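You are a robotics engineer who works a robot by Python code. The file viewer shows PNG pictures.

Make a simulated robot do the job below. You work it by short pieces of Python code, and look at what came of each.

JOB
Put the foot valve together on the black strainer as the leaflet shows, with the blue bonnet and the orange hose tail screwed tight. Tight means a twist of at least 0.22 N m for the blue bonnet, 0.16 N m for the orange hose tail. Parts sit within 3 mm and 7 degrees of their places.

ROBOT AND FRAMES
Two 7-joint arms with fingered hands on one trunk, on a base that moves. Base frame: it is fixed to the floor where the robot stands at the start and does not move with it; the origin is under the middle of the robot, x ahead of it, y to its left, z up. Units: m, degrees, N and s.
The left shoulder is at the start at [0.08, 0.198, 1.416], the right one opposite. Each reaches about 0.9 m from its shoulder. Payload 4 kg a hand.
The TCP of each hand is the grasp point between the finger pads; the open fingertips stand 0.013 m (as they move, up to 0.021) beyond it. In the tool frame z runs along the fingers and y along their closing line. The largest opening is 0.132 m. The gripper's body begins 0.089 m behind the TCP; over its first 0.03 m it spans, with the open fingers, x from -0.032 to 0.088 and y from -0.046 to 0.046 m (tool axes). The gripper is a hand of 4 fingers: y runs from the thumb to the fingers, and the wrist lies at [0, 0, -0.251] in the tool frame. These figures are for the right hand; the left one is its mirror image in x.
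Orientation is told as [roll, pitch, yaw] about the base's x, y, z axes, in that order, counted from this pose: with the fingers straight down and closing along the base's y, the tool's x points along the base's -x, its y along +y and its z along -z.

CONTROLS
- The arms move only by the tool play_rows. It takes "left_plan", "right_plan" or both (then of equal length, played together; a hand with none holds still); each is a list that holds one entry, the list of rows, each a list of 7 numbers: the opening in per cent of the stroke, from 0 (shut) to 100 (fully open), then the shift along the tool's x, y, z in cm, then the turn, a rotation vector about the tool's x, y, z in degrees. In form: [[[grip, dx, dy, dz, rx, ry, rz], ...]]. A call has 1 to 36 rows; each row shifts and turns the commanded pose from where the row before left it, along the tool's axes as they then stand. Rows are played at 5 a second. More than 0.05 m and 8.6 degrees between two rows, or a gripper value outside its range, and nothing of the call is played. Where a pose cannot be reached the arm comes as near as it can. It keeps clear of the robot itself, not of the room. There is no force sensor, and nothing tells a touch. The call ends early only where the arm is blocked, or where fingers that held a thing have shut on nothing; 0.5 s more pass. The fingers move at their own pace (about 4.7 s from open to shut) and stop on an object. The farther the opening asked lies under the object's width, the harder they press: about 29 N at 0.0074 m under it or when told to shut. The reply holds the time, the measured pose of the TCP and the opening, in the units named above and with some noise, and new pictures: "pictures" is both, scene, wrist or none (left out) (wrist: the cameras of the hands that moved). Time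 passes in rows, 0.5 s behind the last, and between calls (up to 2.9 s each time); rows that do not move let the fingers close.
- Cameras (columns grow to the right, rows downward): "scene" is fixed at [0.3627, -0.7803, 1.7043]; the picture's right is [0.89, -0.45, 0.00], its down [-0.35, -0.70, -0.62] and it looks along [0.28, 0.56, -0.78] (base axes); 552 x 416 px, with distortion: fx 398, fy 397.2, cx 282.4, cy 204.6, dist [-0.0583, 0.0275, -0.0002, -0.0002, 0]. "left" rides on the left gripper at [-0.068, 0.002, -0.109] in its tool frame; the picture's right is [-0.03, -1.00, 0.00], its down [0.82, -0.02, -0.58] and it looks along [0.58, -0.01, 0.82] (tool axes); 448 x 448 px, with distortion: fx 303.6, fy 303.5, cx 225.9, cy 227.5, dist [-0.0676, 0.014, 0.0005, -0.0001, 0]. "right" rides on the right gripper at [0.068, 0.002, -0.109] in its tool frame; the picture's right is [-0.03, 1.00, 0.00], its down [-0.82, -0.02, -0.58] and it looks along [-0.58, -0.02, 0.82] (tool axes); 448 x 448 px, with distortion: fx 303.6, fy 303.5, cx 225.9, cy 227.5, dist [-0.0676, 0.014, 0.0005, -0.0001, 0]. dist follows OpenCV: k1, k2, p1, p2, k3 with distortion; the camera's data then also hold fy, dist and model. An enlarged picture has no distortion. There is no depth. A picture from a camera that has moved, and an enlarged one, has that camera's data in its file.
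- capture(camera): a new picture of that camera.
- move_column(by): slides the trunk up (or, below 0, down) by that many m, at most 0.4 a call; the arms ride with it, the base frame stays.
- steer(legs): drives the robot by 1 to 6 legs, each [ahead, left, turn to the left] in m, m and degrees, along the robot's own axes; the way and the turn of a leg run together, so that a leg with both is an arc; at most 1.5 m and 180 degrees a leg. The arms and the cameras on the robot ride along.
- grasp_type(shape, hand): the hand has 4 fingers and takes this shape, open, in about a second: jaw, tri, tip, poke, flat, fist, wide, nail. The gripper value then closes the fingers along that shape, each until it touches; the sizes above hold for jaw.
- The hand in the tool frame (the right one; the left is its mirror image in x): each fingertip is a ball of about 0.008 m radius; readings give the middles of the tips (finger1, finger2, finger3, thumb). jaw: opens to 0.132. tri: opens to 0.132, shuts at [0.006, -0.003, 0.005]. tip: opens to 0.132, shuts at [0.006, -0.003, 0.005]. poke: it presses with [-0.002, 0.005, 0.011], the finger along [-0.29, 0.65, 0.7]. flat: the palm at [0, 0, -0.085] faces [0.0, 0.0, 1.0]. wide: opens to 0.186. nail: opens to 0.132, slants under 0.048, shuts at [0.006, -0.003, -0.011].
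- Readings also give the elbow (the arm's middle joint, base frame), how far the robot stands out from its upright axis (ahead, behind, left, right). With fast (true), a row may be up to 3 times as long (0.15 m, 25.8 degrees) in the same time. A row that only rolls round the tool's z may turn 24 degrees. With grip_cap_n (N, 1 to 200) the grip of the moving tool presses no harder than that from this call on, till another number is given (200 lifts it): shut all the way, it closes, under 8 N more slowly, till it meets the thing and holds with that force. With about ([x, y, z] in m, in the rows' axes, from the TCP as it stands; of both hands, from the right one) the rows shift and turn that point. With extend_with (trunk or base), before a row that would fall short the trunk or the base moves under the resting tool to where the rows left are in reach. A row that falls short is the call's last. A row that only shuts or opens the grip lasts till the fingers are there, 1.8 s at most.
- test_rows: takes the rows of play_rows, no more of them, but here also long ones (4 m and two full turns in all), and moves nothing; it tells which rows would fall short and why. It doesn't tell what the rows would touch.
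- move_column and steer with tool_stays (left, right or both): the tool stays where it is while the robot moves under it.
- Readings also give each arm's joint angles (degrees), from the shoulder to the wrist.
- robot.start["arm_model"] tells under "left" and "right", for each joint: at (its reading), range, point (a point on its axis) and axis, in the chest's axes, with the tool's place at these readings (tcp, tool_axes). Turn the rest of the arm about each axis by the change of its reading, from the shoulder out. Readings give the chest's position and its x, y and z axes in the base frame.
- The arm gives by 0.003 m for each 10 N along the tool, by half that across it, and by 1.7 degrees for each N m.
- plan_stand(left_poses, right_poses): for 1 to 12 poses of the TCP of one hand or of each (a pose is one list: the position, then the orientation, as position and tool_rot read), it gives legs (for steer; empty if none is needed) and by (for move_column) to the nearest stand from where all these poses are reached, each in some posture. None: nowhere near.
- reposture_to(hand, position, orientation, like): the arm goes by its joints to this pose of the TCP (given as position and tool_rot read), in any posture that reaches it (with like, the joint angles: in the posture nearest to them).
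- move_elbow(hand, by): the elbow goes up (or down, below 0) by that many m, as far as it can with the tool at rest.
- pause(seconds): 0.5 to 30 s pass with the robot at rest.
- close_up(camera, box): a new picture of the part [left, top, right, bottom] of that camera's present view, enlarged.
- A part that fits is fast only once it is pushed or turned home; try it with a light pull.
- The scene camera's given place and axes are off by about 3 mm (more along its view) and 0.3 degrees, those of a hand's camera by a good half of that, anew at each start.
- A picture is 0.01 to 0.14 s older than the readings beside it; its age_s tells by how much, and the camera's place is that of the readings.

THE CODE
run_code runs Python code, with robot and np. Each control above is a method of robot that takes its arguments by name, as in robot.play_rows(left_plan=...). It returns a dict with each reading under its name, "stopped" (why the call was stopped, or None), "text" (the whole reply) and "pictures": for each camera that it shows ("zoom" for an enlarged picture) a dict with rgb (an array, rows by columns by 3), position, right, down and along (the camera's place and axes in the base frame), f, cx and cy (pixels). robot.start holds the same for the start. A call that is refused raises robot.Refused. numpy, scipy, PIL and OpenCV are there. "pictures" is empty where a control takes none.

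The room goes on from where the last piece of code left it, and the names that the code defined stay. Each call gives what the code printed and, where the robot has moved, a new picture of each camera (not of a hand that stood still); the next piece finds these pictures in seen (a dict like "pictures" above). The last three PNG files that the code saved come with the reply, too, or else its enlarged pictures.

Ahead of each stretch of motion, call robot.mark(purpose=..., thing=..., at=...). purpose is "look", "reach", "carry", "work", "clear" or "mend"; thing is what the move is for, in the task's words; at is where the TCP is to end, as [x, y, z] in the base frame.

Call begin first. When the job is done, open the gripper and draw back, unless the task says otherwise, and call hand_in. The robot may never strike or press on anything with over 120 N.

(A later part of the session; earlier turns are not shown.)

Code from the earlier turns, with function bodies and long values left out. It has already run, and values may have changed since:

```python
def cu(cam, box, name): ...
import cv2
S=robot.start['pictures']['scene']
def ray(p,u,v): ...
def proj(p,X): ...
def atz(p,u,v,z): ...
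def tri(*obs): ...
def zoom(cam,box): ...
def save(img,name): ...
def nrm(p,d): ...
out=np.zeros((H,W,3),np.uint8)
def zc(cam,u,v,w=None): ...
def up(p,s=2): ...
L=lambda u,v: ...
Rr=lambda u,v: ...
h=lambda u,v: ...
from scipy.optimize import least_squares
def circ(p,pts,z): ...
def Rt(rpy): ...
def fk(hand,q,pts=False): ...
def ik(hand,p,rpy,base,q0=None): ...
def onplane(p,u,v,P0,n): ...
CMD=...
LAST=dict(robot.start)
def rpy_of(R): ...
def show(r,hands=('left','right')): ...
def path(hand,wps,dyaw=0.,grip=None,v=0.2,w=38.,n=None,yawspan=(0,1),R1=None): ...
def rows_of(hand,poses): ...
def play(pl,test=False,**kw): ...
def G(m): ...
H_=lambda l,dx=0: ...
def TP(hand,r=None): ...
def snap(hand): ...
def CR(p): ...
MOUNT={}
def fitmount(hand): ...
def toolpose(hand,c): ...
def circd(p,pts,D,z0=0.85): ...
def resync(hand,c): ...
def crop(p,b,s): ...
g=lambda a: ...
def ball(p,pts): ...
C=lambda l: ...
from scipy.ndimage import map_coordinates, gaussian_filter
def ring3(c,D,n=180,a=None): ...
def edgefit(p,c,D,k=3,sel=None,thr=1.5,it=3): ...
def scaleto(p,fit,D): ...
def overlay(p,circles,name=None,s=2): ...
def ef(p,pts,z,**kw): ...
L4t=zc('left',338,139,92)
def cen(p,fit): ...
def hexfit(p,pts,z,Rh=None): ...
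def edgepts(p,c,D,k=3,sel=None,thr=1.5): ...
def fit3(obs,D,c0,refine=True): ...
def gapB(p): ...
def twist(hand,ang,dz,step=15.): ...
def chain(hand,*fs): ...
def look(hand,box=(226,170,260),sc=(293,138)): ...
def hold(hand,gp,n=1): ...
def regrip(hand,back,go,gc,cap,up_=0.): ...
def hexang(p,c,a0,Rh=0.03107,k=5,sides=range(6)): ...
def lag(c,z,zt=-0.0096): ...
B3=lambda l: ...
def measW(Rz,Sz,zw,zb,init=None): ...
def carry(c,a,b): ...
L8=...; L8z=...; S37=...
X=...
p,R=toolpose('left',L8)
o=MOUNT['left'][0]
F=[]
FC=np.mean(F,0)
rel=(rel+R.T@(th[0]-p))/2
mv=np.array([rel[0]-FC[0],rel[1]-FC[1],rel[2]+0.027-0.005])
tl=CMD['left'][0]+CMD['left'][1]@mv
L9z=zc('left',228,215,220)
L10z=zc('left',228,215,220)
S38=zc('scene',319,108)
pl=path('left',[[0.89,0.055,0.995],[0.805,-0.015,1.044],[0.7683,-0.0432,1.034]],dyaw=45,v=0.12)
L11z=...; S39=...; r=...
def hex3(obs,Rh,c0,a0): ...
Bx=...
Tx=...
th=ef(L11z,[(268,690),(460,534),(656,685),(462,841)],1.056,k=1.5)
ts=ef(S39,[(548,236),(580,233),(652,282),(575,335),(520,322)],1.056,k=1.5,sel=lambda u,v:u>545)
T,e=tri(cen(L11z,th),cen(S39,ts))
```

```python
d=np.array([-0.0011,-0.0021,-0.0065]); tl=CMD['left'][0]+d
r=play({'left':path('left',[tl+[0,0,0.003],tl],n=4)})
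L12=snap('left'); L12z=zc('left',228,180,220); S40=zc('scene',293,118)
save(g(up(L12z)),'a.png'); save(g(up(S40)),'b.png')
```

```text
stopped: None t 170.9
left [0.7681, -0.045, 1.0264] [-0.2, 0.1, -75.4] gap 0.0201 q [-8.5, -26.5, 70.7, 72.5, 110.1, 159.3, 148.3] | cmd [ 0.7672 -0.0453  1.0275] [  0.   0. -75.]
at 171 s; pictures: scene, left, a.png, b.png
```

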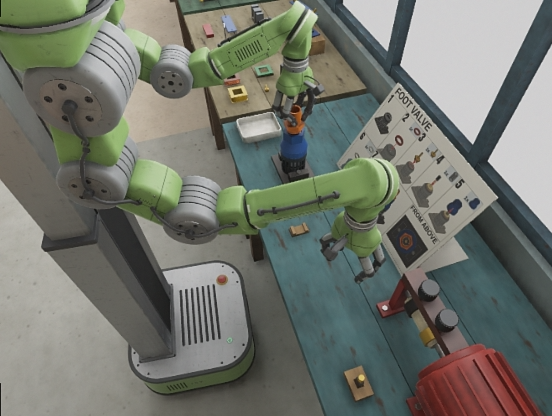

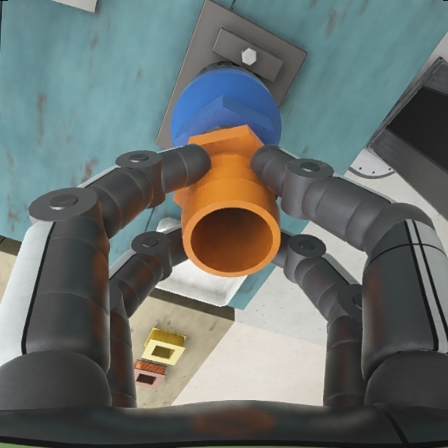

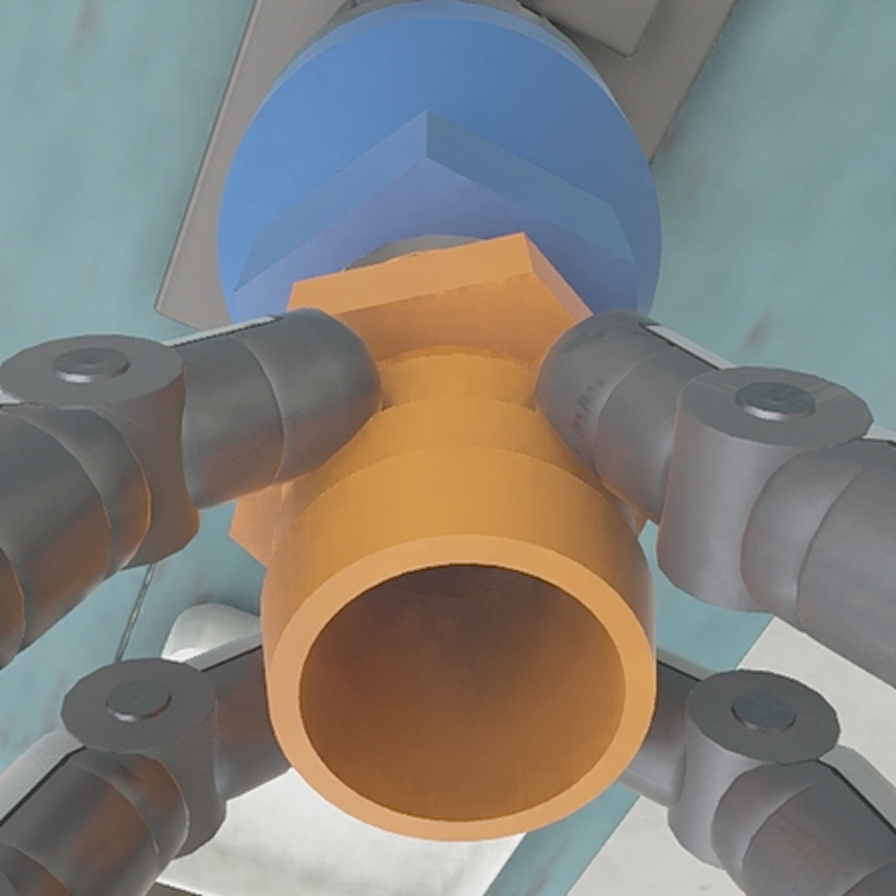

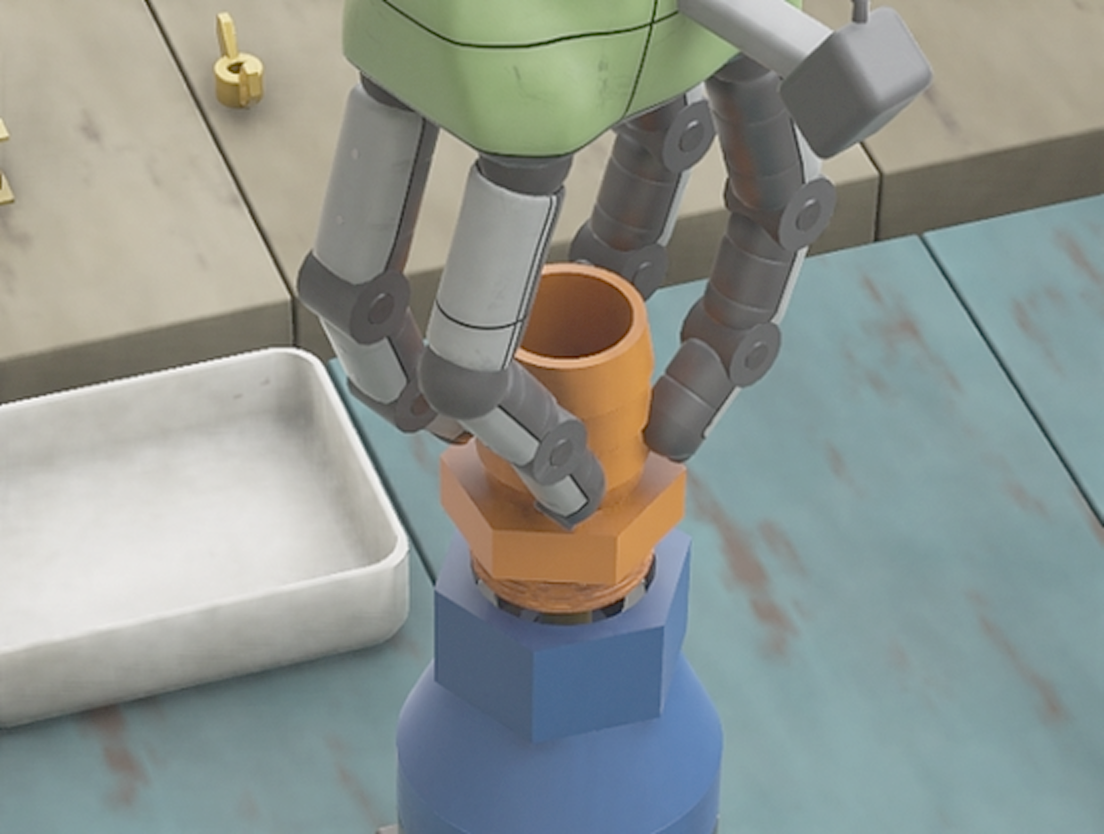

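```python
Bx2=hex3([(L12z,3,0,428,156),(L12z,4,0,234,293),(L12z,2,0,638,264),(S40,1,0,435,591),(S40,2,0,535,652),(S40,3,0,664,627),(S40,4,0,692,540)],0.03107,[0.768,-0.043,0.979],110)
th=ef(L12z,[(268,690),(460,534),(656,685),(462,841)],1.05,k=1.5)
ts=ef(S40,[(544,267),(576,264),(647,313),(570,367),(516,354)],1.05,k=1.5,sel=lambda u,v:u>541)
T2,e=tri(cen(L12z,th),cen(S40,ts))
Tx2=hex3([(L12z,4,0,532,272),(L12z,0,0,230,533),(L12z,5,-0.0139,294,282),(L12z,4,-0.0139,525,233),(S40,2,0,440,455),(S40,3,0,492,531),(S40,4,0,617,536),(S40,5,0,686,465)],0.0277,[0.768,-0.043,1.01],28)
print(Bx2,Tx2,T2,e); print('top',T2-Bx2[0][:3],'hex',Tx2[0][:3]-Bx2[0][:3])
print([circ(S40,H_([(474,569),(506,600),(563,613),(621,600),(652,564)]),z) for z in (0.980,0.982,0.984)])
```

```text
(array([  0.7661,  -0.0458,   0.9814, 109.9482]), np.float64(0.89)) (array([ 0.7649, -0.0462,  1.012 , 28.6483]), np.float64(0.73)) [ 0.7645 -0.0464  1.0522] [0.0004, 0.0004]
top [-0.0015 -0.0006  0.0708] hex [-0.0012 -0.0004  0.0306]
[(array([ 0.7688, -0.0406,  0.98  ]), np.float64(0.0422), np.float64(0.0001)), (array([ 0.7677, -0.0426,  0.982 ]), np.float64(0.0421), np.float64(0.0001)), (array([ 0.7666, -0.0446,  0.984 ]), np.float64(0.042), np.float64(0.0001))]
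at 171 s; pictures: none, as the robot has not moved
```

```python
def tailz(s,z0):
    # top of the hose tail in the fixed camera, taken on the valve's axis
    im=gaussian_filter(np.asarray(s['rgb']).astype(float).sum(2),0.6); best=[]
    for z in np.arange(z0-0.006,z0+0.006,0.0001):
        U=proj(s,ring3([0.7684,-0.0426,z],0.0330)); V=proj(s,ring3([0.7684,-0.0426,z],0.0280))
        best.append((np.clip(map_coordinates(im,U.T[::-1],order=1)-map_coordinates(im,V.T[::-1],order=1),0,None).mean(),z))
    return round(float(max(best)[1]),4)
def lookL(z0):
    c=snap('left'); z=zc('left',228,180,220); s=zc('scene',293,118)
    save(np.hstack([g(up(z))[31:865],g(up(s))[:,200:950]]),'a.png'); p,R=toolpose('left',c); tz=tailz(s,z0); print('cam tool',p,rpy_of(R).round(2),'tail top',tz); return c,z,s,tz
print(tailz(S40,1.05))
tl=CMD['left'][0]+[0.0010,0.0005,-0.0075]
r=play({'left':path('left',[tl+[0,0,0.0065],tl],n=5)})
K1=lookL(1.043)
```

```text
1.0487
stopped: None t 172.4
left [0.7686, -0.0444, 1.0207] [-0.2, 0.0, -75.5] gap 0.0199 q [-8.5, -25.3, 68.1, 73.5, 111.1, 158.1, 149.3] | cmd [ 0.7682 -0.0448  1.02  ] [  0.   0. -75.]
cam tool [ 0.7679 -0.0445  1.0217] [ -0.09   0.13 -75.39] tail top 1.0439
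at 172 s; pictures: scene, left, a.png
```

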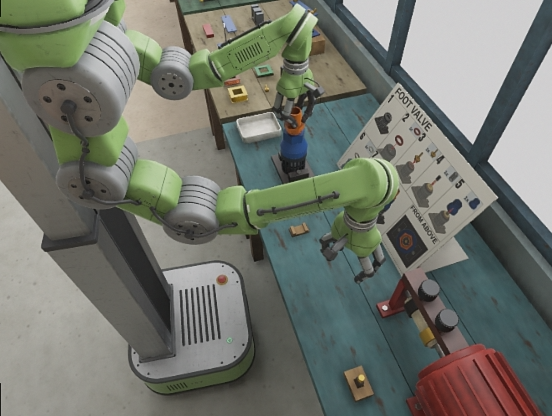

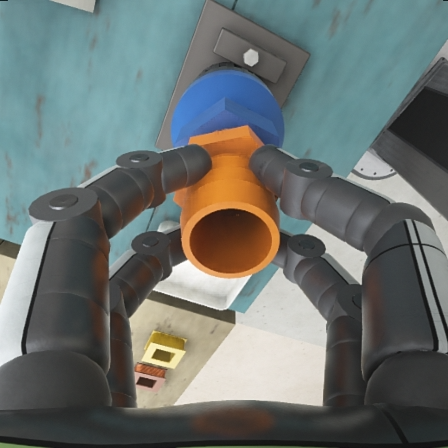

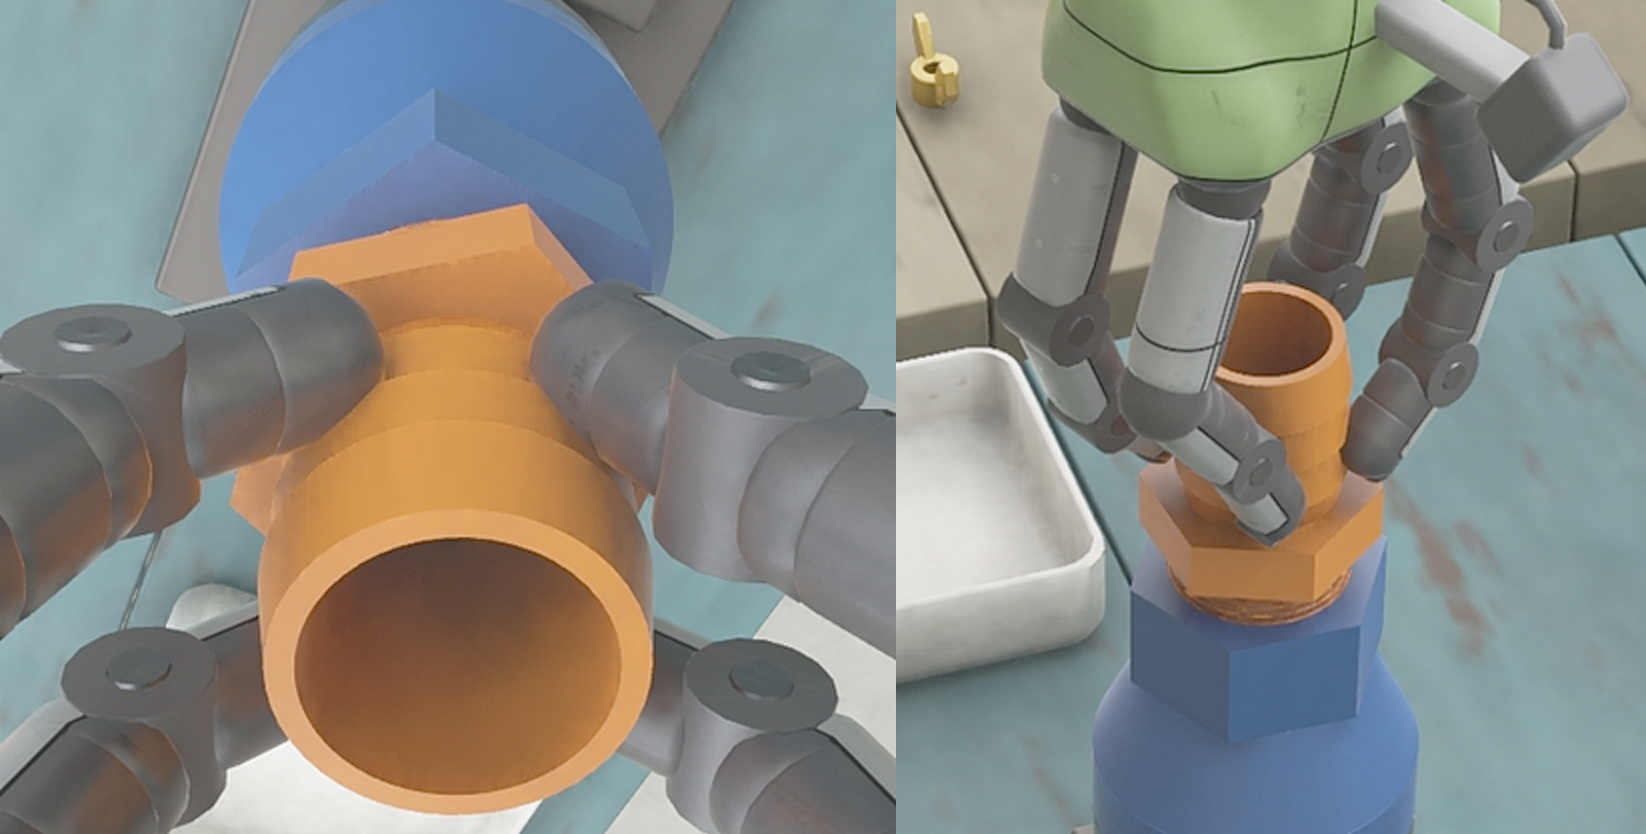

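```python
robot.mark(purpose='work',thing='orange hose tail',at=[0.768,-0.044,1.011])
r=play({'left':twist('left',150,0.0012,12)})
K2=lookL(1.043)
```

```text
stopped: None t 175.7
left [0.7687, -0.0447, 1.021] [-0.1, -0.2, 134.6] gap 0.0199 q [-8.5, -34.6, 86.8, 57.5, 124.5, 141.9, 12.8] | cmd [ 0.7682 -0.0448  1.0188] [  0.   0. 135.]
cam tool [ 0.7687 -0.0432  1.0197] [ -0.01  -0.34 134.52] tail top 1.043
at 176 s; pictures: scene, left, a.png
```

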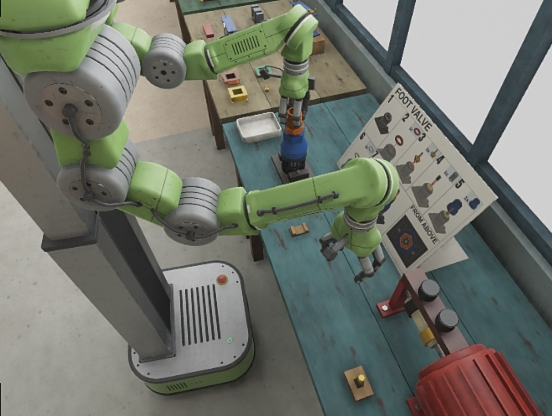

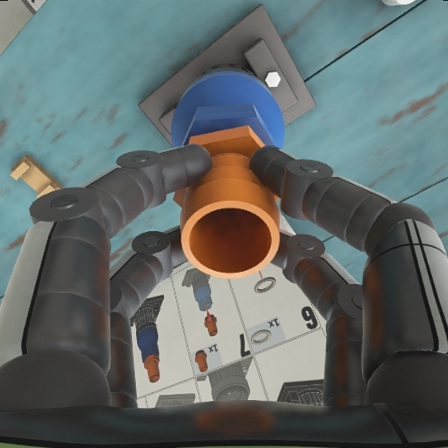

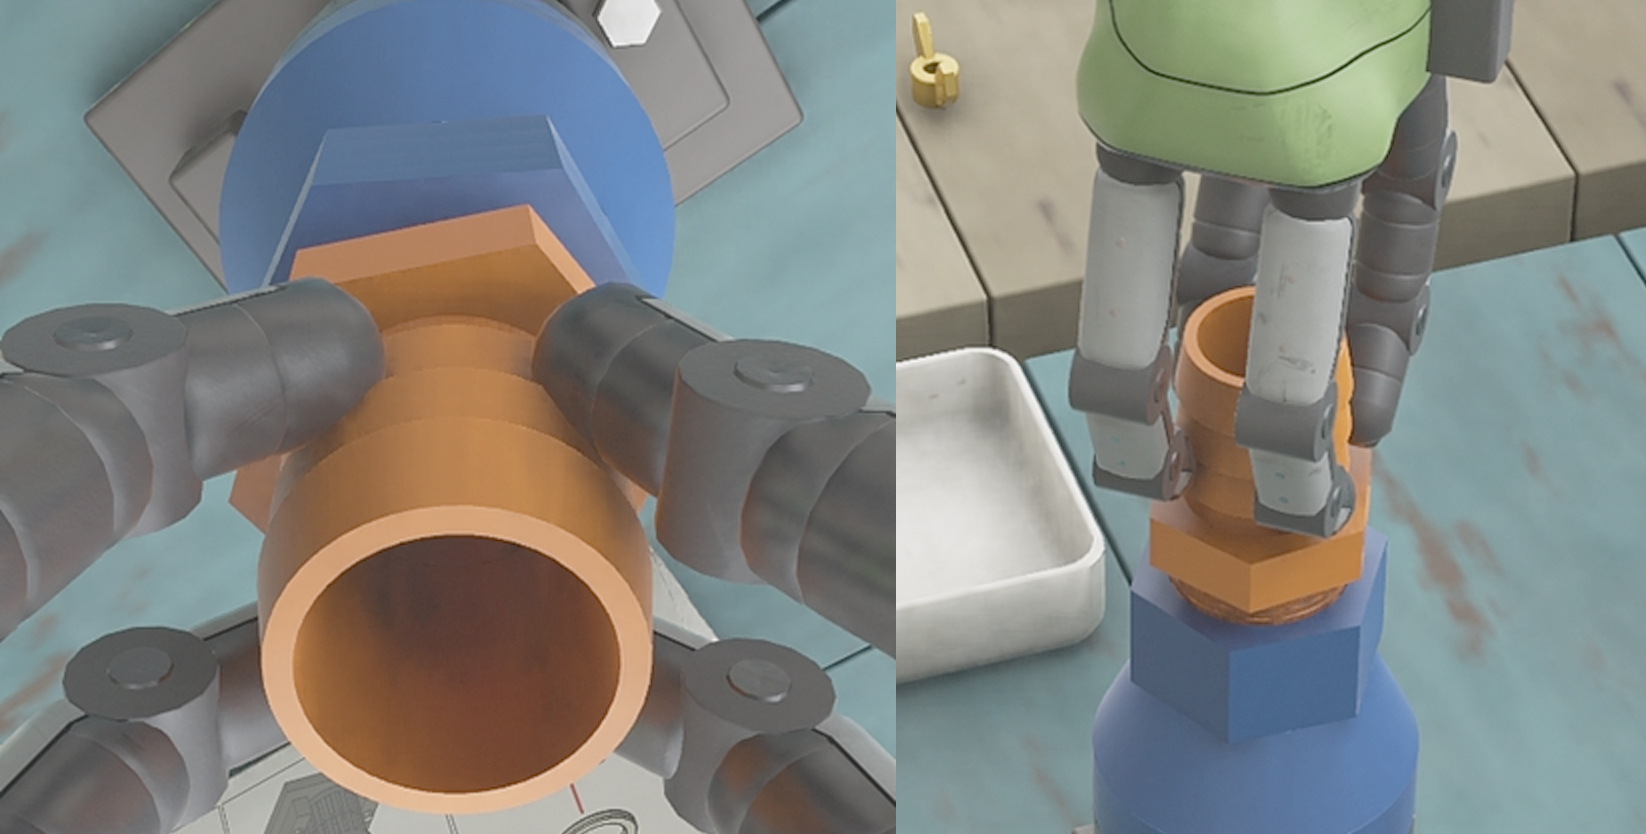

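```python
r=play({'left':twist('left',150,0.0010,15)})
K3=lookL(1.042)
```

```text
stopped: None t 178.4
left [0.7688, -0.045, 1.0197] [0.3, 0.1, -15.9] gap 0.02 q [-8.6, -39.0, 96.2, 48.3, 130.3, 133.8, -131.7] | cmd [ 0.7682 -0.0448  1.0178] [  0.   0. -15.]
cam tool [ 0.7676 -0.0439  1.02  ] [  0.16   0.07 -15.78] tail top 1.042
at 178 s; pictures: scene, left, a.png
```

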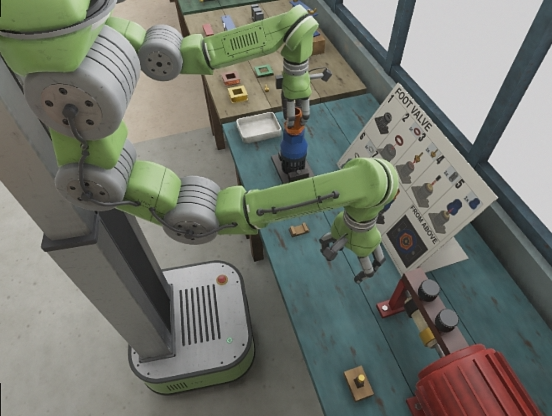

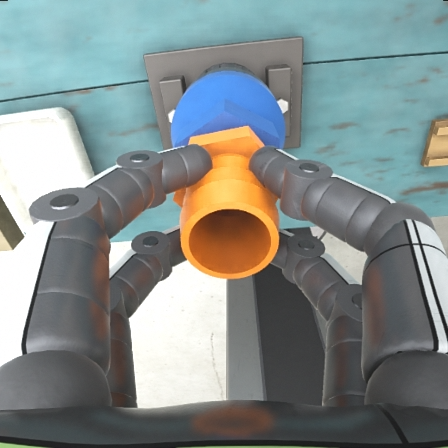

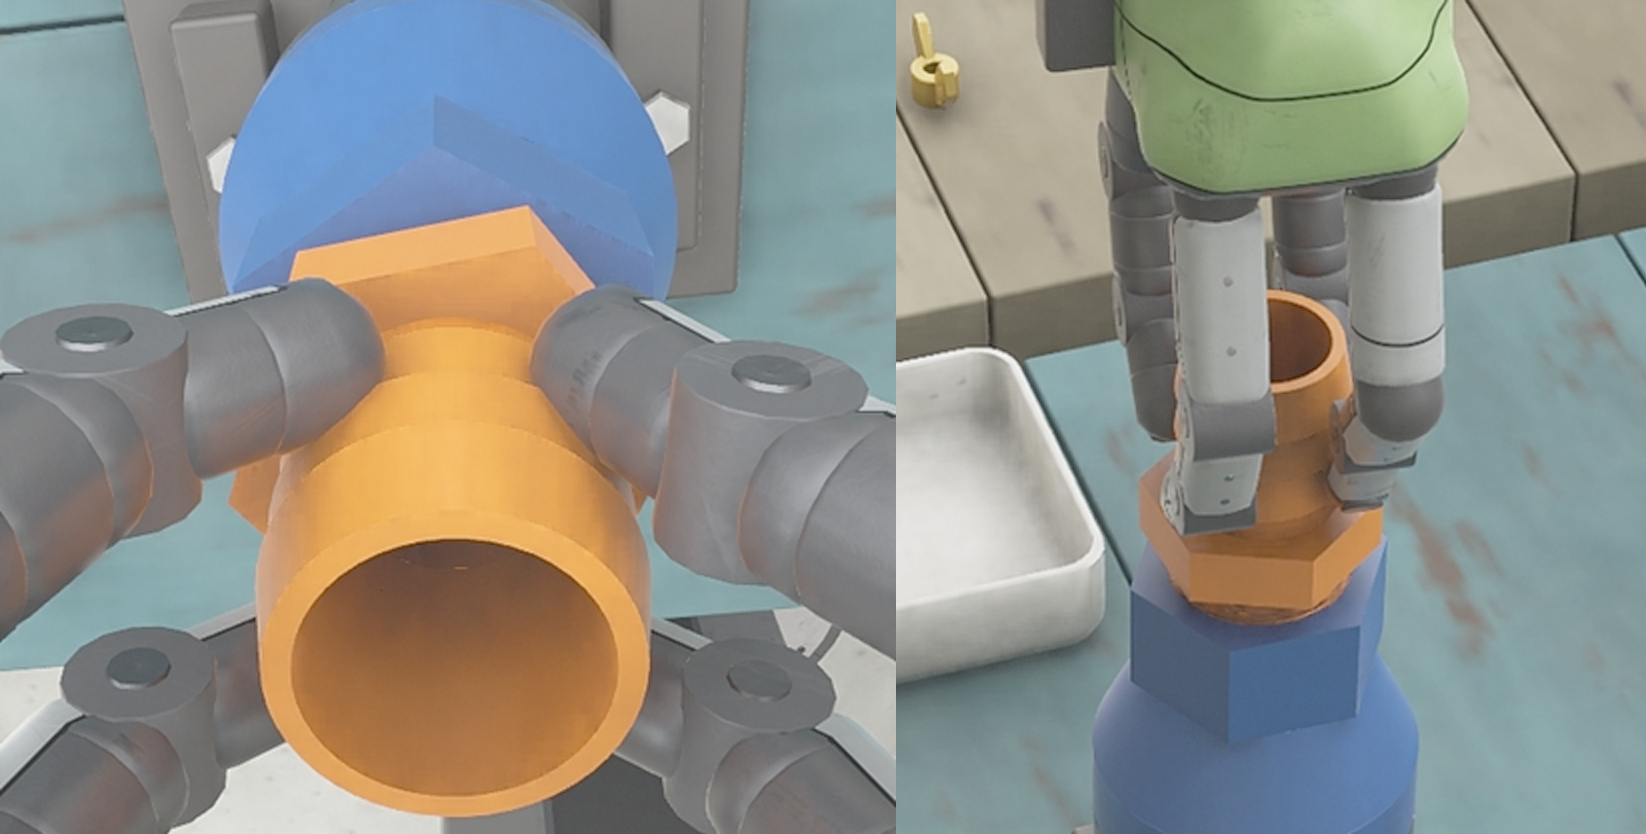

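```python
def tailang(c,z):
    im=np.asarray(z['rgb']).astype(float); d=im[...,0]-im[...,2]; P=[]
    for u in range(160,290):
        col=d[85:185,u]; j=np.argmax(col>15)
        if j>0: P.append(atz(z,u,85+j-1+(15-col[j-1])/(col[j]-col[j-1]),0.985)[:2])
    P=np.array(P); D=P[14:]-P[:-14]; a=np.degrees(np.arctan2(D[:,1],D[:,0]))
    m=np.degrees(np.angle(np.exp(6j*np.radians(a)).mean()))/6; m+=np.median((a-m+30)%60-30)
    yaw=rpy_of(toolpose('left',c)[1])[2]
    return round(m%60,2),round((m-yaw)%60,2)
for K in (K1,K2,K3): print(tailang(K[0],K[1]))
K=K3; ref=tailang(K[0],K[1])[1]
for i in range(2):
    r=regrip('left',300,G(0.036),G(0.006),12,0.002 if i==0 else 0.)
    if r['stopped'] or not 0.014<r['left_finger_gap']<0.027: break
    r=play({'left':twist('left',300,0.0019,18)})
    K=lookL(K[3]-0.002); ta=tailang(K[0],K[1]); print(ta)
    if r['stopped'] or abs((ta[1]-ref+30)%60-30)>2.5: break
    ref=ta[1]
```

```text
(np.float64(27.96), np.float64(43.35))
(np.float64(57.1), np.float64(42.58))
(np.float64(27.09), np.float64(42.87))
stopped: None t 184.0
left [0.7683, -0.044, 1.0186] [-0.3, 0.1, -75.5] gap 0.0205 q [-8.4, -26.5, 70.4, 71.8, 112.9, 156.2, 151.0] | cmd [ 0.7682 -0.0448  1.0198] [  0.   0. -75.]
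stopped: None t 188.1
left [0.768, -0.0434, 1.0169] [0.2, 0.2, -15.7] gap 0.0193 q [-8.5, -38.9, 95.8, 49.1, 129.6, 134.9, -132.3] | cmd [ 0.7682 -0.0448  1.0179] [  0.   0. -15.]
cam tool [ 0.7673 -0.0436  1.0171] [  0.13   0.2  -15.6 ] tail top 1.0401
(np.float64(27.75), np.float64(43.35))
stopped: None t 193.6
left [0.7683, -0.044, 1.0155] [-0.1, 0.3, -75.5] gap 0.0214 q [-8.6, -27.6, 73.0, 70.1, 113.2, 155.5, 151.7] | cmd [ 0.7682 -0.0448  1.0179] [  0.   0. -75.]
stopped: None t 197.7
left [0.7691, -0.0442, 1.0153] [0.3, 0.2, -15.6] gap 0.0214 q [-8.6, -38.8, 95.7, 49.4, 129.0, 135.4, -132.5] | cmd [ 0.7682 -0.0448  1.016 ] [  0.   0. -15.]
cam tool [ 0.7701 -0.0436  1.0142] [  0.36   0.13 -15.6 ] tail top 1.0382
(np.float64(29.12), np.float64(44.72))
at 198 s; pictures: scene, left, a.png
```

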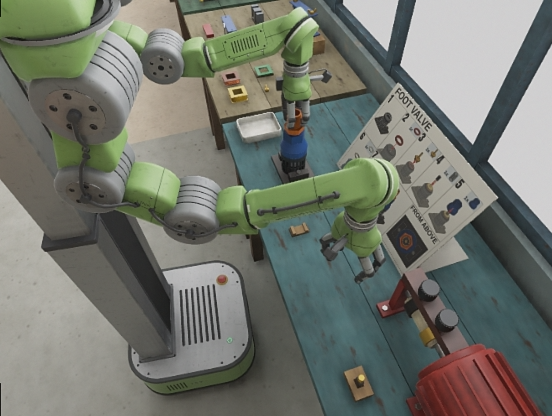

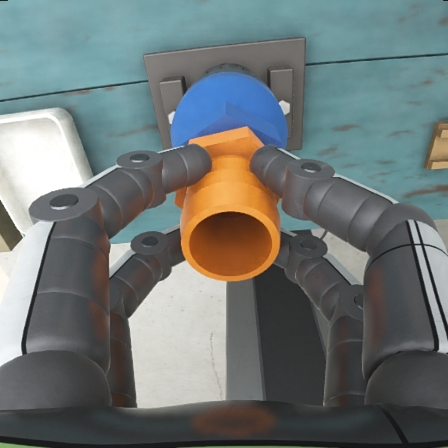

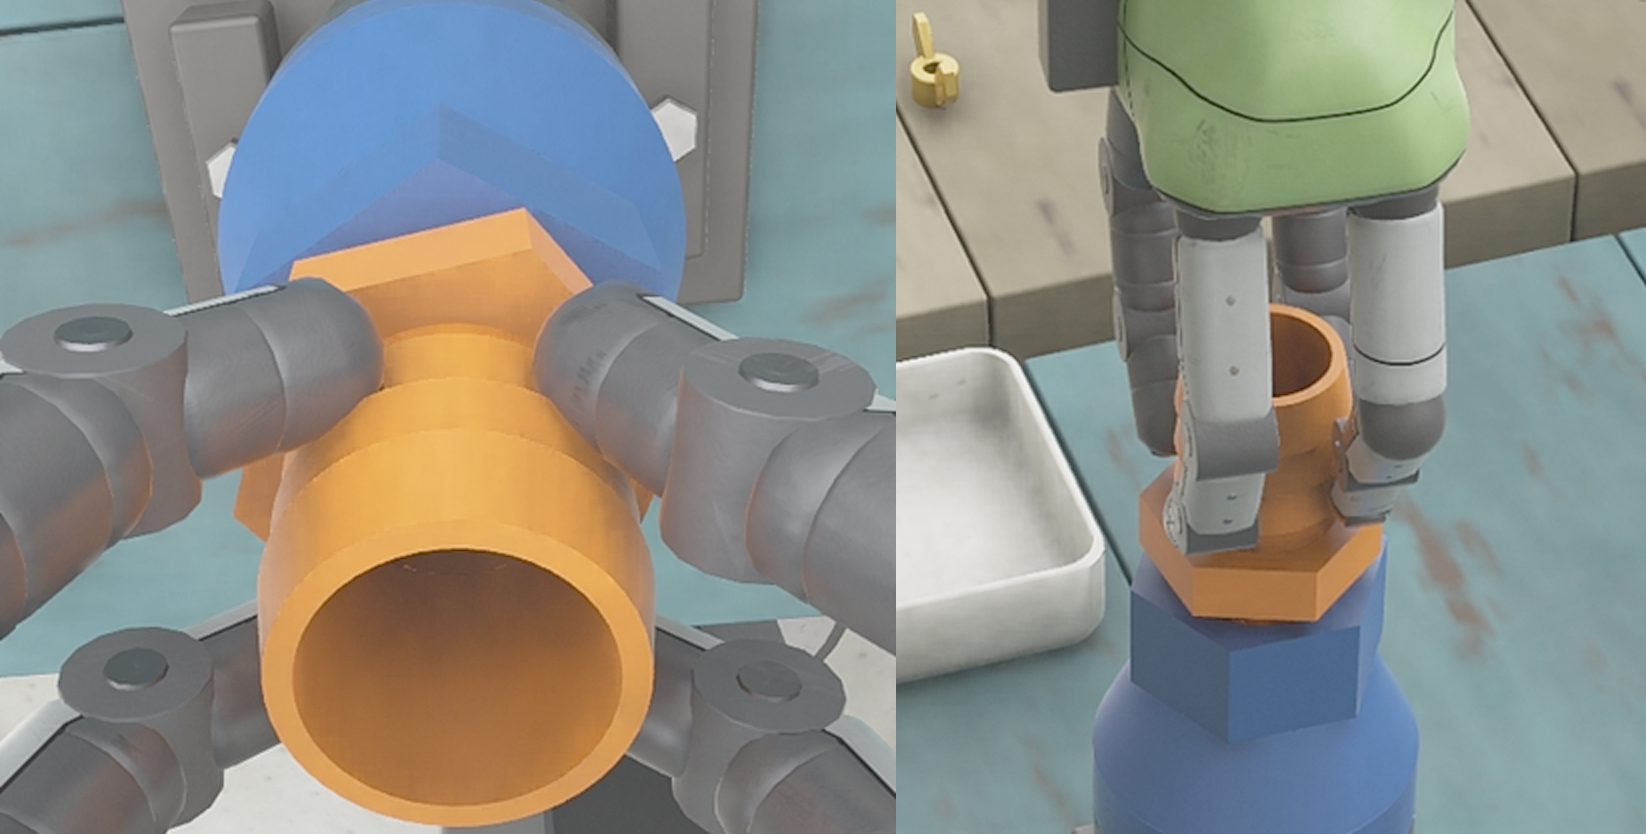

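```python
def dyaw(r,hand='left'): return (r[hand+'_tool_rot'][2]-rpy_of(CMD[hand][1])[2]+180)%360-180
def strokeL(steps,cap=12):
    global K,r
    r=regrip('left',300,G(0.036),G(0.006),cap,0.)
    if r['stopped'] or not 0.014<r['left_finger_gap']<0.027: return True
    K=lookL(K[3]); ref=tailang(K[0],K[1])[1]; print('ref',ref); tot=0
    for a in steps:
        r=play({'left':twist('left',a,a/360*0.0023,14)}); tot+=a
        K=lookL(K[3]); ta=tailang(K[0],K[1]); print(tot,ta,'dyaw',round(dyaw(r),2))
        if r['stopped'] or abs((ta[1]-ref+30)%60-30)>1.8 or dyaw(r)>0.0: return True
    return False
print(strokeL([75,75,50,50,50]))
```

```text
stopped: None t 203.1
left [0.7691, -0.0444, 1.0155] [-0.3, 0.3, -75.3] gap 0.0212 q [-8.5, -27.7, 73.5, 69.6, 113.0, 156.0, 151.2] | cmd [ 0.7682 -0.0448  1.016 ] [  0.   0. -75.]
cam tool [ 0.7691 -0.0432  1.0145] [ -0.31   0.32 -75.51] tail top 1.0382
ref 44.5
stopped: None t 205.0
left [0.7687, -0.0446, 1.0153] [-0.5, -0.1, -150.8] gap 0.0214 q [-8.6, -33.8, 85.6, 59.0, 122.4, 144.5, 85.5] | cmd [ 0.7682 -0.0448  1.0155] [   0.    0. -150.]
cam tool [ 0.7674 -0.0444  1.0146] [  -0.52   -0.13 -150.73] tail top 1.0377
75 (np.float64(15.53), np.float64(46.26)) dyaw -0.8
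stopped: None t 207.0
left [0.7686, -0.0444, 1.0136] [-0.2, -0.2, 134.1] gap 0.0206 q [-8.7, -36.2, 89.6, 56.0, 125.0, 141.0, 13.2] | cmd [ 0.7682 -0.0448  1.015 ] [  0.   0. 135.]
cam tool [ 0.7673 -0.043   1.0137] [ -0.32  -0.14 134.21] tail top 1.0373
150 (np.float64(0.35), np.float64(46.15)) dyaw -0.9
stopped: None t 208.5
left [0.7676, -0.0461, 1.0135] [0.3, -0.2, 85.6] gap 0.0194 q [-8.6, -36.1, 90.2, 55.2, 125.1, 141.3, -35.6] | cmd [ 0.7682 -0.0448  1.0147] [ 0.  0. 85.]
cam tool [ 0.7673 -0.0447  1.0134] [ 0.42 -0.24 85.64] tail top 1.0371
200 (np.float64(27.78), np.float64(2.14)) dyaw 0.6
True
at 208 s; pictures: scene, left, a.png
```

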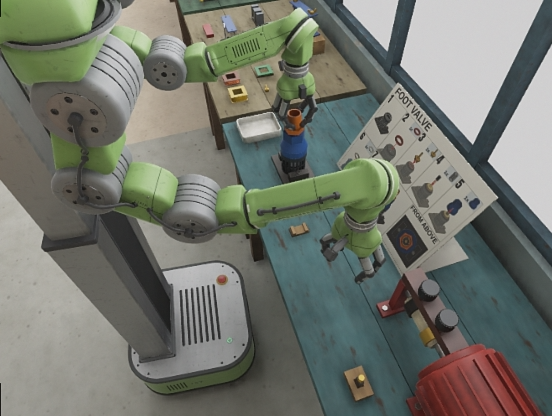

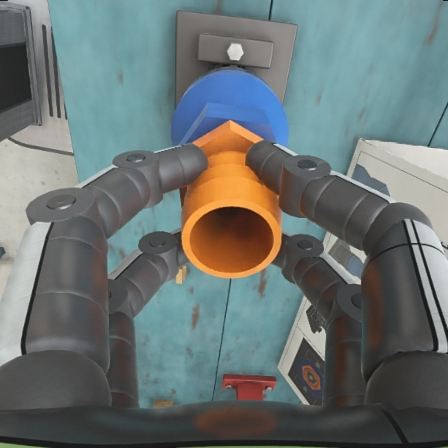

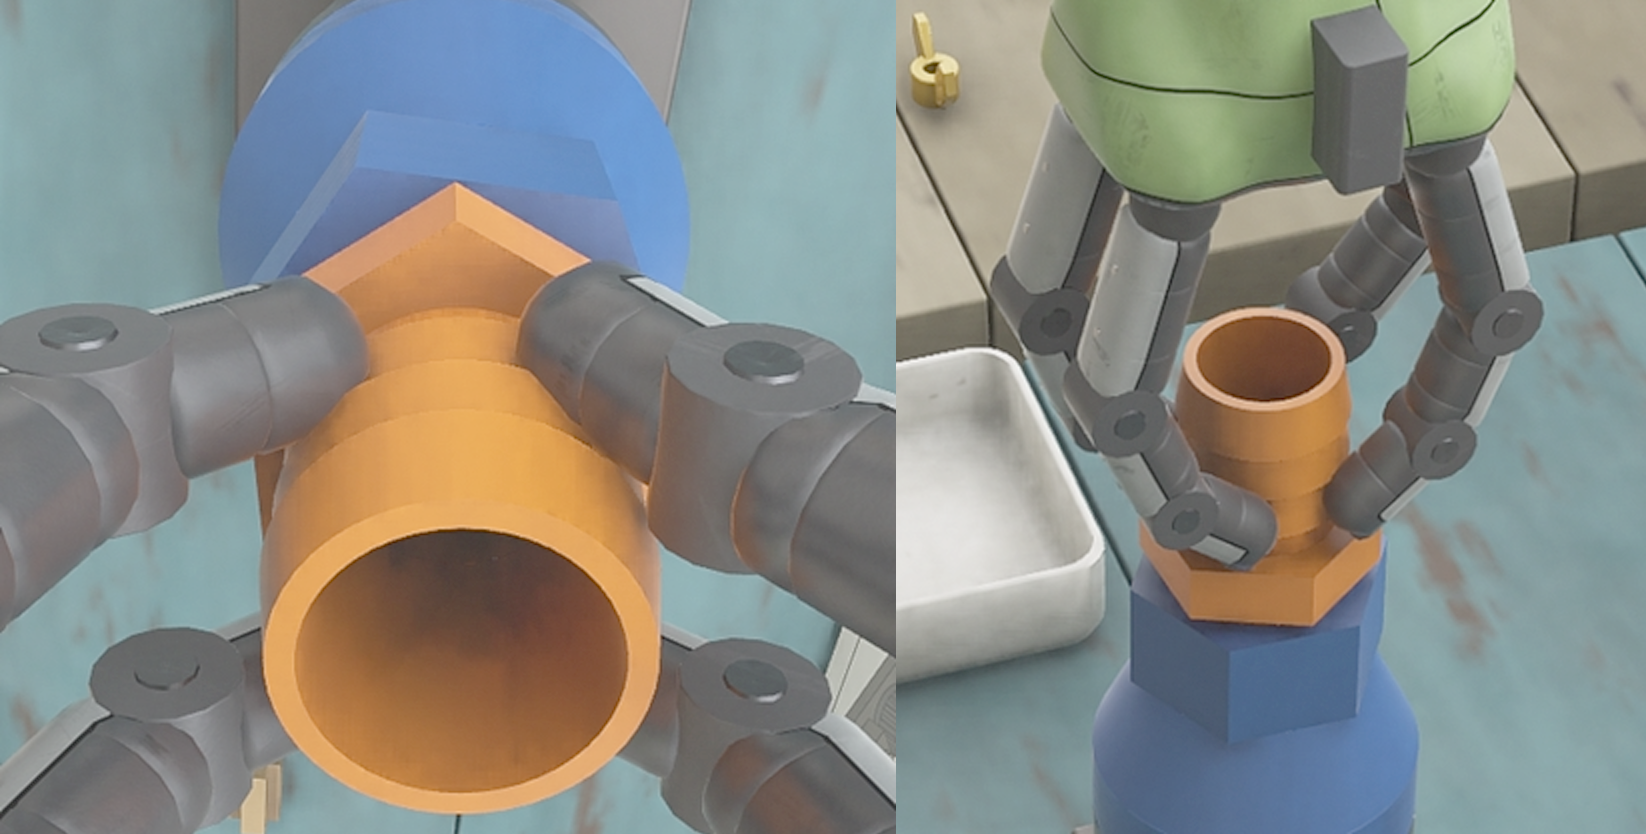

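```python
robot.mark(purpose='clear',thing='orange hose tail',at=[0.80,0.17,1.065])
r=play({'left':hold('left',G(0.05))}); print('dyaw',dyaw(r))
KF=lookL(1.037); print(tailang(KF[0],KF[1]))
p0=CMD['left'][0].copy()
pl=path('left',[p0+[0.002,0.001,0.048],p0+[0.015,0.04,0.06],[0.83,0.19,1.065]],grip=100.,v=0.14)
r=play({'left':pl},test=True)
if 'short' not in r['text']:
    r=play({'left':pl})
    SF=zc('scene',293,145,110); save(g(up(SF)),'a.png')
    print(tailz(zc('scene',293,118),1.037),gapB(zc('scene',293,138)),hexang(zc('scene',293,138),[0.7686,-0.043,0.9786],110,sides=[1,2]))
    save(g(cv2.resize(out[630:1110,690:1050],None,fx=2.2,fy=2.2,interpolation=cv2.INTER_CUBIC)) if isinstance(out,np.ndarray) else up(SF),'b.png')
    Sn=robot.capture(camera='scene')['pictures']['scene']; save(np.hstack([up(S)[:,340:],up(Sn)[:,340:]]),'c.png')
```

```text
stopped: None t 210.1
left [0.7692, -0.044, 1.015] [0.2, -0.3, 84.6] gap 0.0499 q [-8.6, -36.2, 90.7, 54.8, 124.9, 141.2, -36.5] | cmd [ 0.7682 -0.0448  1.0147] [ 0.  0. 85.]
dyaw -0.4000000000000341
cam tool [ 0.7685 -0.0442  1.0144] [ 0.3  -0.41 84.69] tail top 1.037
(np.float64(27.86), np.float64(3.17))
15 every row is in reach
left fingertips at the last pose, as now bent (base frame): [[0.802, 0.211, 1.06], [0.798, 0.175, 1.06], [0.863, 0.169, 1.059], [0.867, 0.206, 1.06]]
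stopped: None t 213.5
left [0.8336, 0.1908, 1.0659] [0.3, -0.2, 84.6] gap 0.132 q [28.2, -20.4, 88.1, 47.2, 114.6, 153.9, -83.6] | cmd [0.83  0.19  1.065] [ 0.  0. 85.]
1.037 0.9047 (array([  0.7851,  -0.0223,   0.0498, 109.6715]), 0.08)
at 214 s; pictures: scene, left, a.png, b.png, c.png
```

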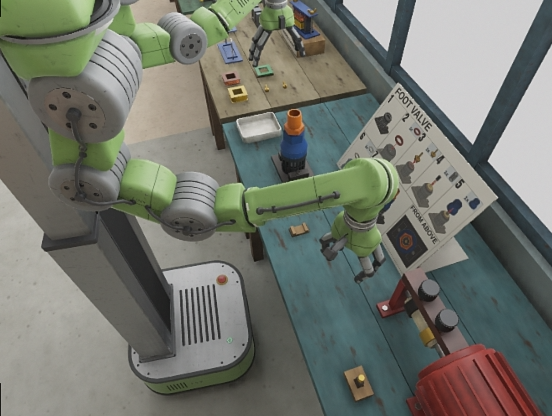

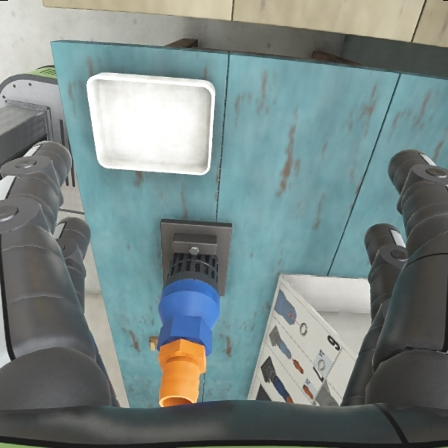

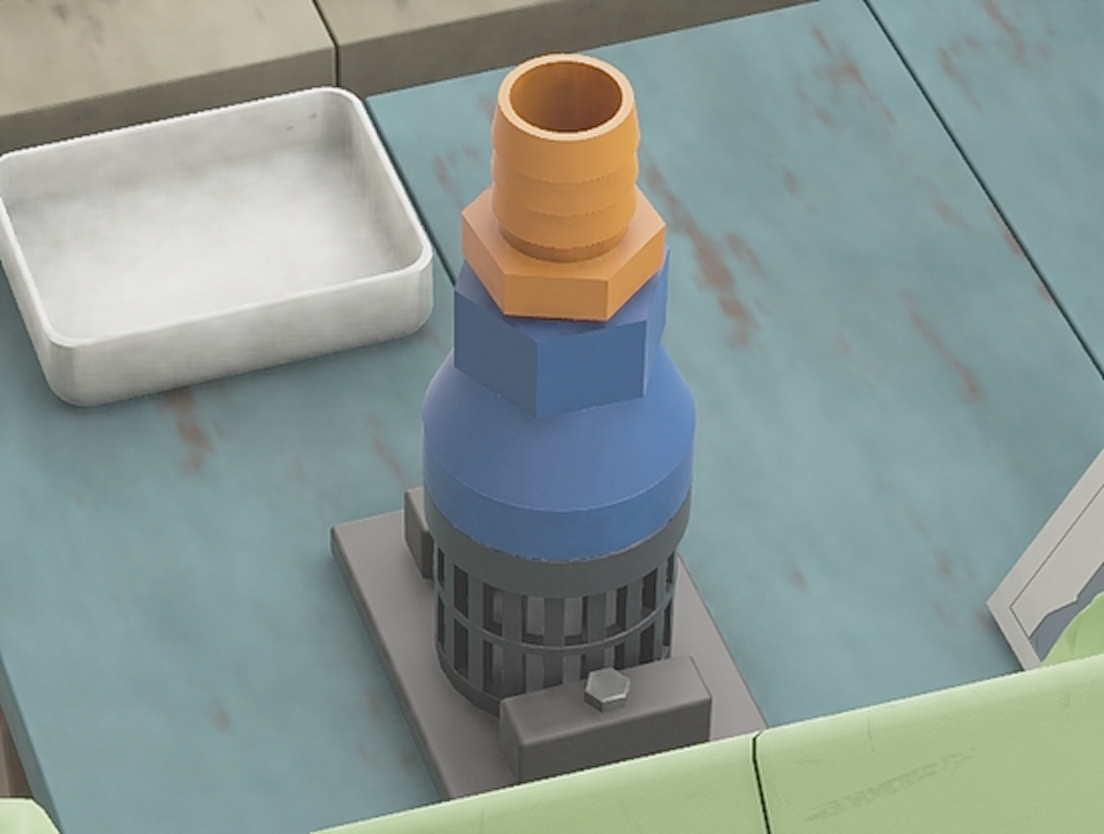

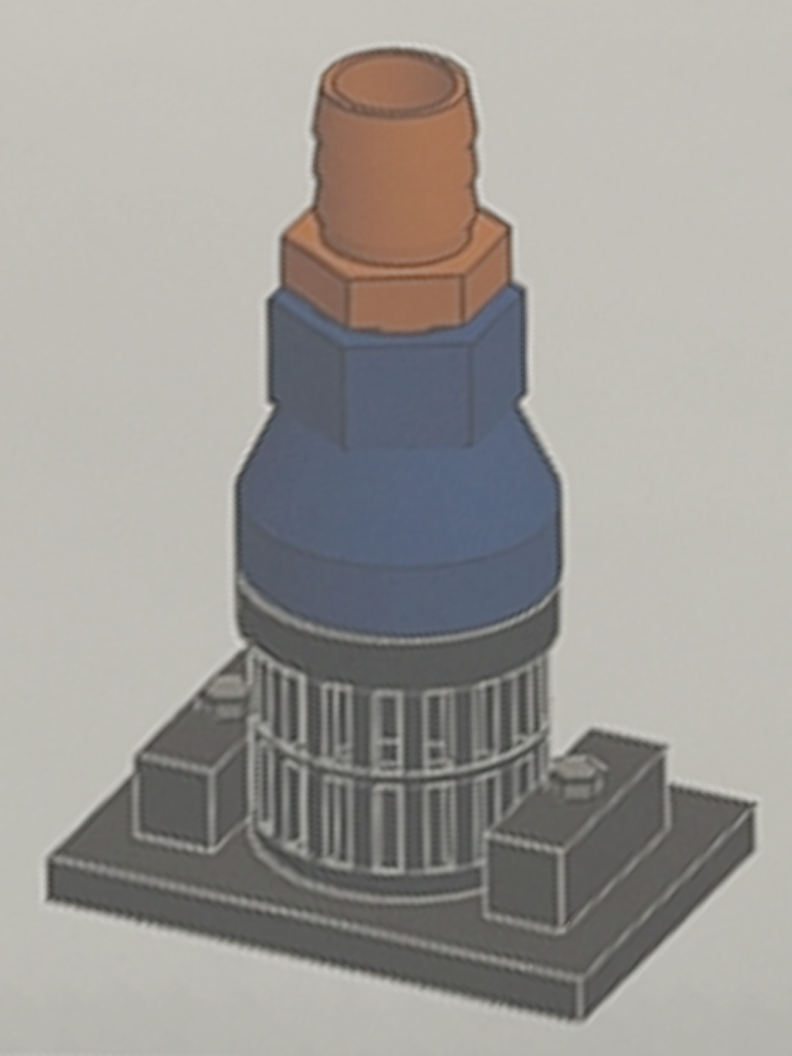

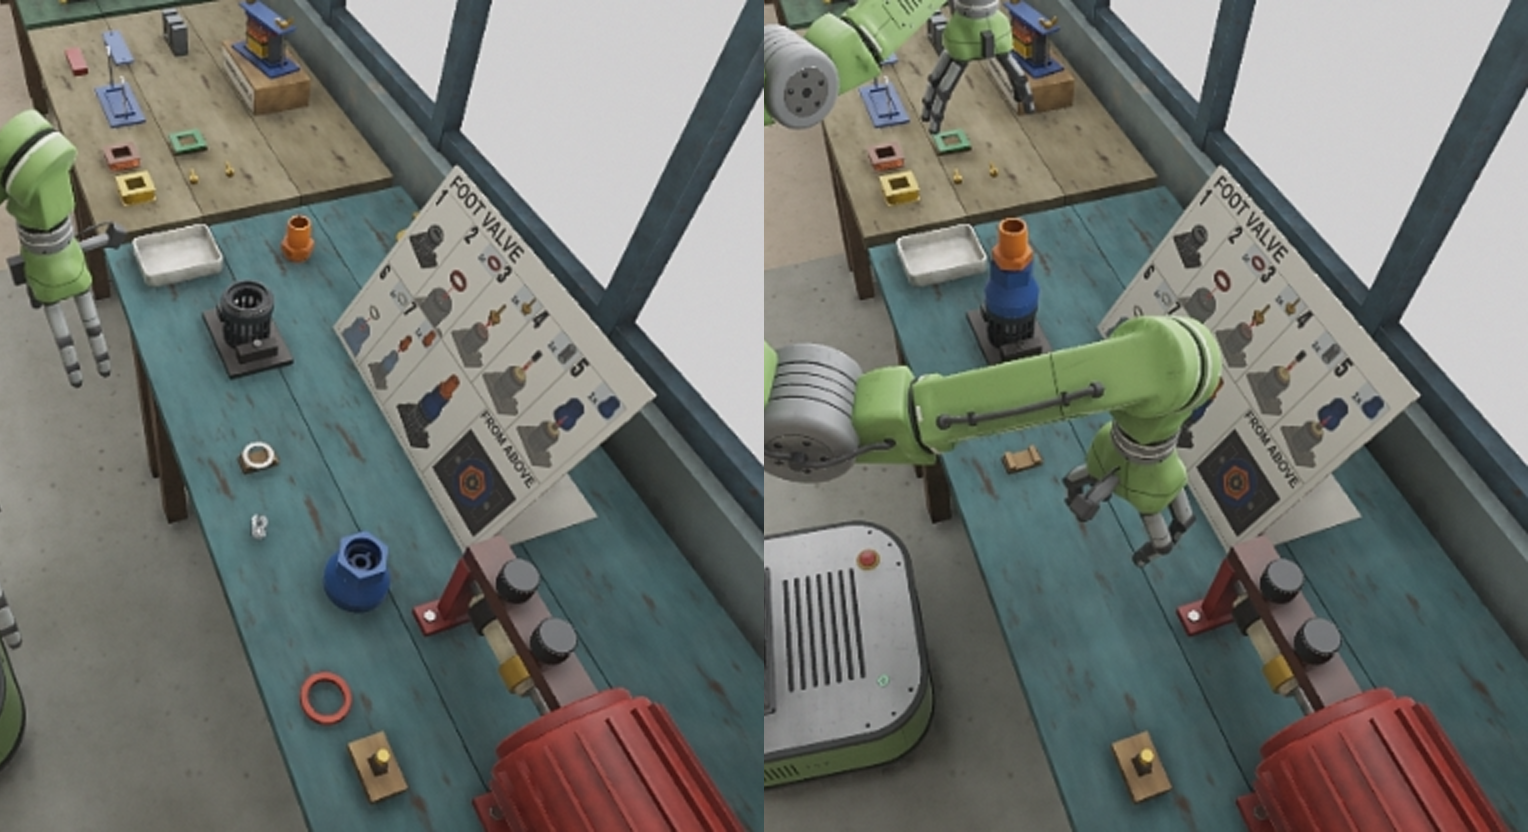

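```python
LF=zc('left',186,335,150); SF2=zc('scene',293,125)
im=g(up(LF)).copy()
save(np.hstack([im[31:865],g(up(SF2))[:,250:900]]),'a.png')
print(LAST['left_finger_gap'],LAST['right_finger_gap'],LAST['right_position'])
print(hex3([(SF,3,0,503,274),(SF,4,0,608,279),(SF,5,0,667,222),(SF,2,0,462,212)],0.0277,[0.768,-0.043,0.997],28))
def zon(p,u,v,az,Rh):
    o,d=ray(p,*h(u,v)); q=np.array([0.7683+Rh*np.cos(np.radians(az)),-0.0426+Rh*np.sin(np.radians(az))]); t=((q-o[:2])@d[:2])/(d[:2]@d[:2]); return round(o[2]+t*d[2],4)
print('tail hex bottom',zon(SF,503,315,208,0.0277),zon(SF,606,321,268,0.0277),'bonnet top',zon(SF,537,342,230,0.03107),zon(SF,646,322,290,0.03107))
```

```text
0.132 0.0598 [0.6817, -0.4607, 0.9706]
(array([ 0.7646, -0.0491,  1.0025, 28.1132]), np.float64(0.36))
tail hex bottom 0.9813 0.9815 bonnet top 0.9785 0.9777
at 214 s; pictures: a.png
```

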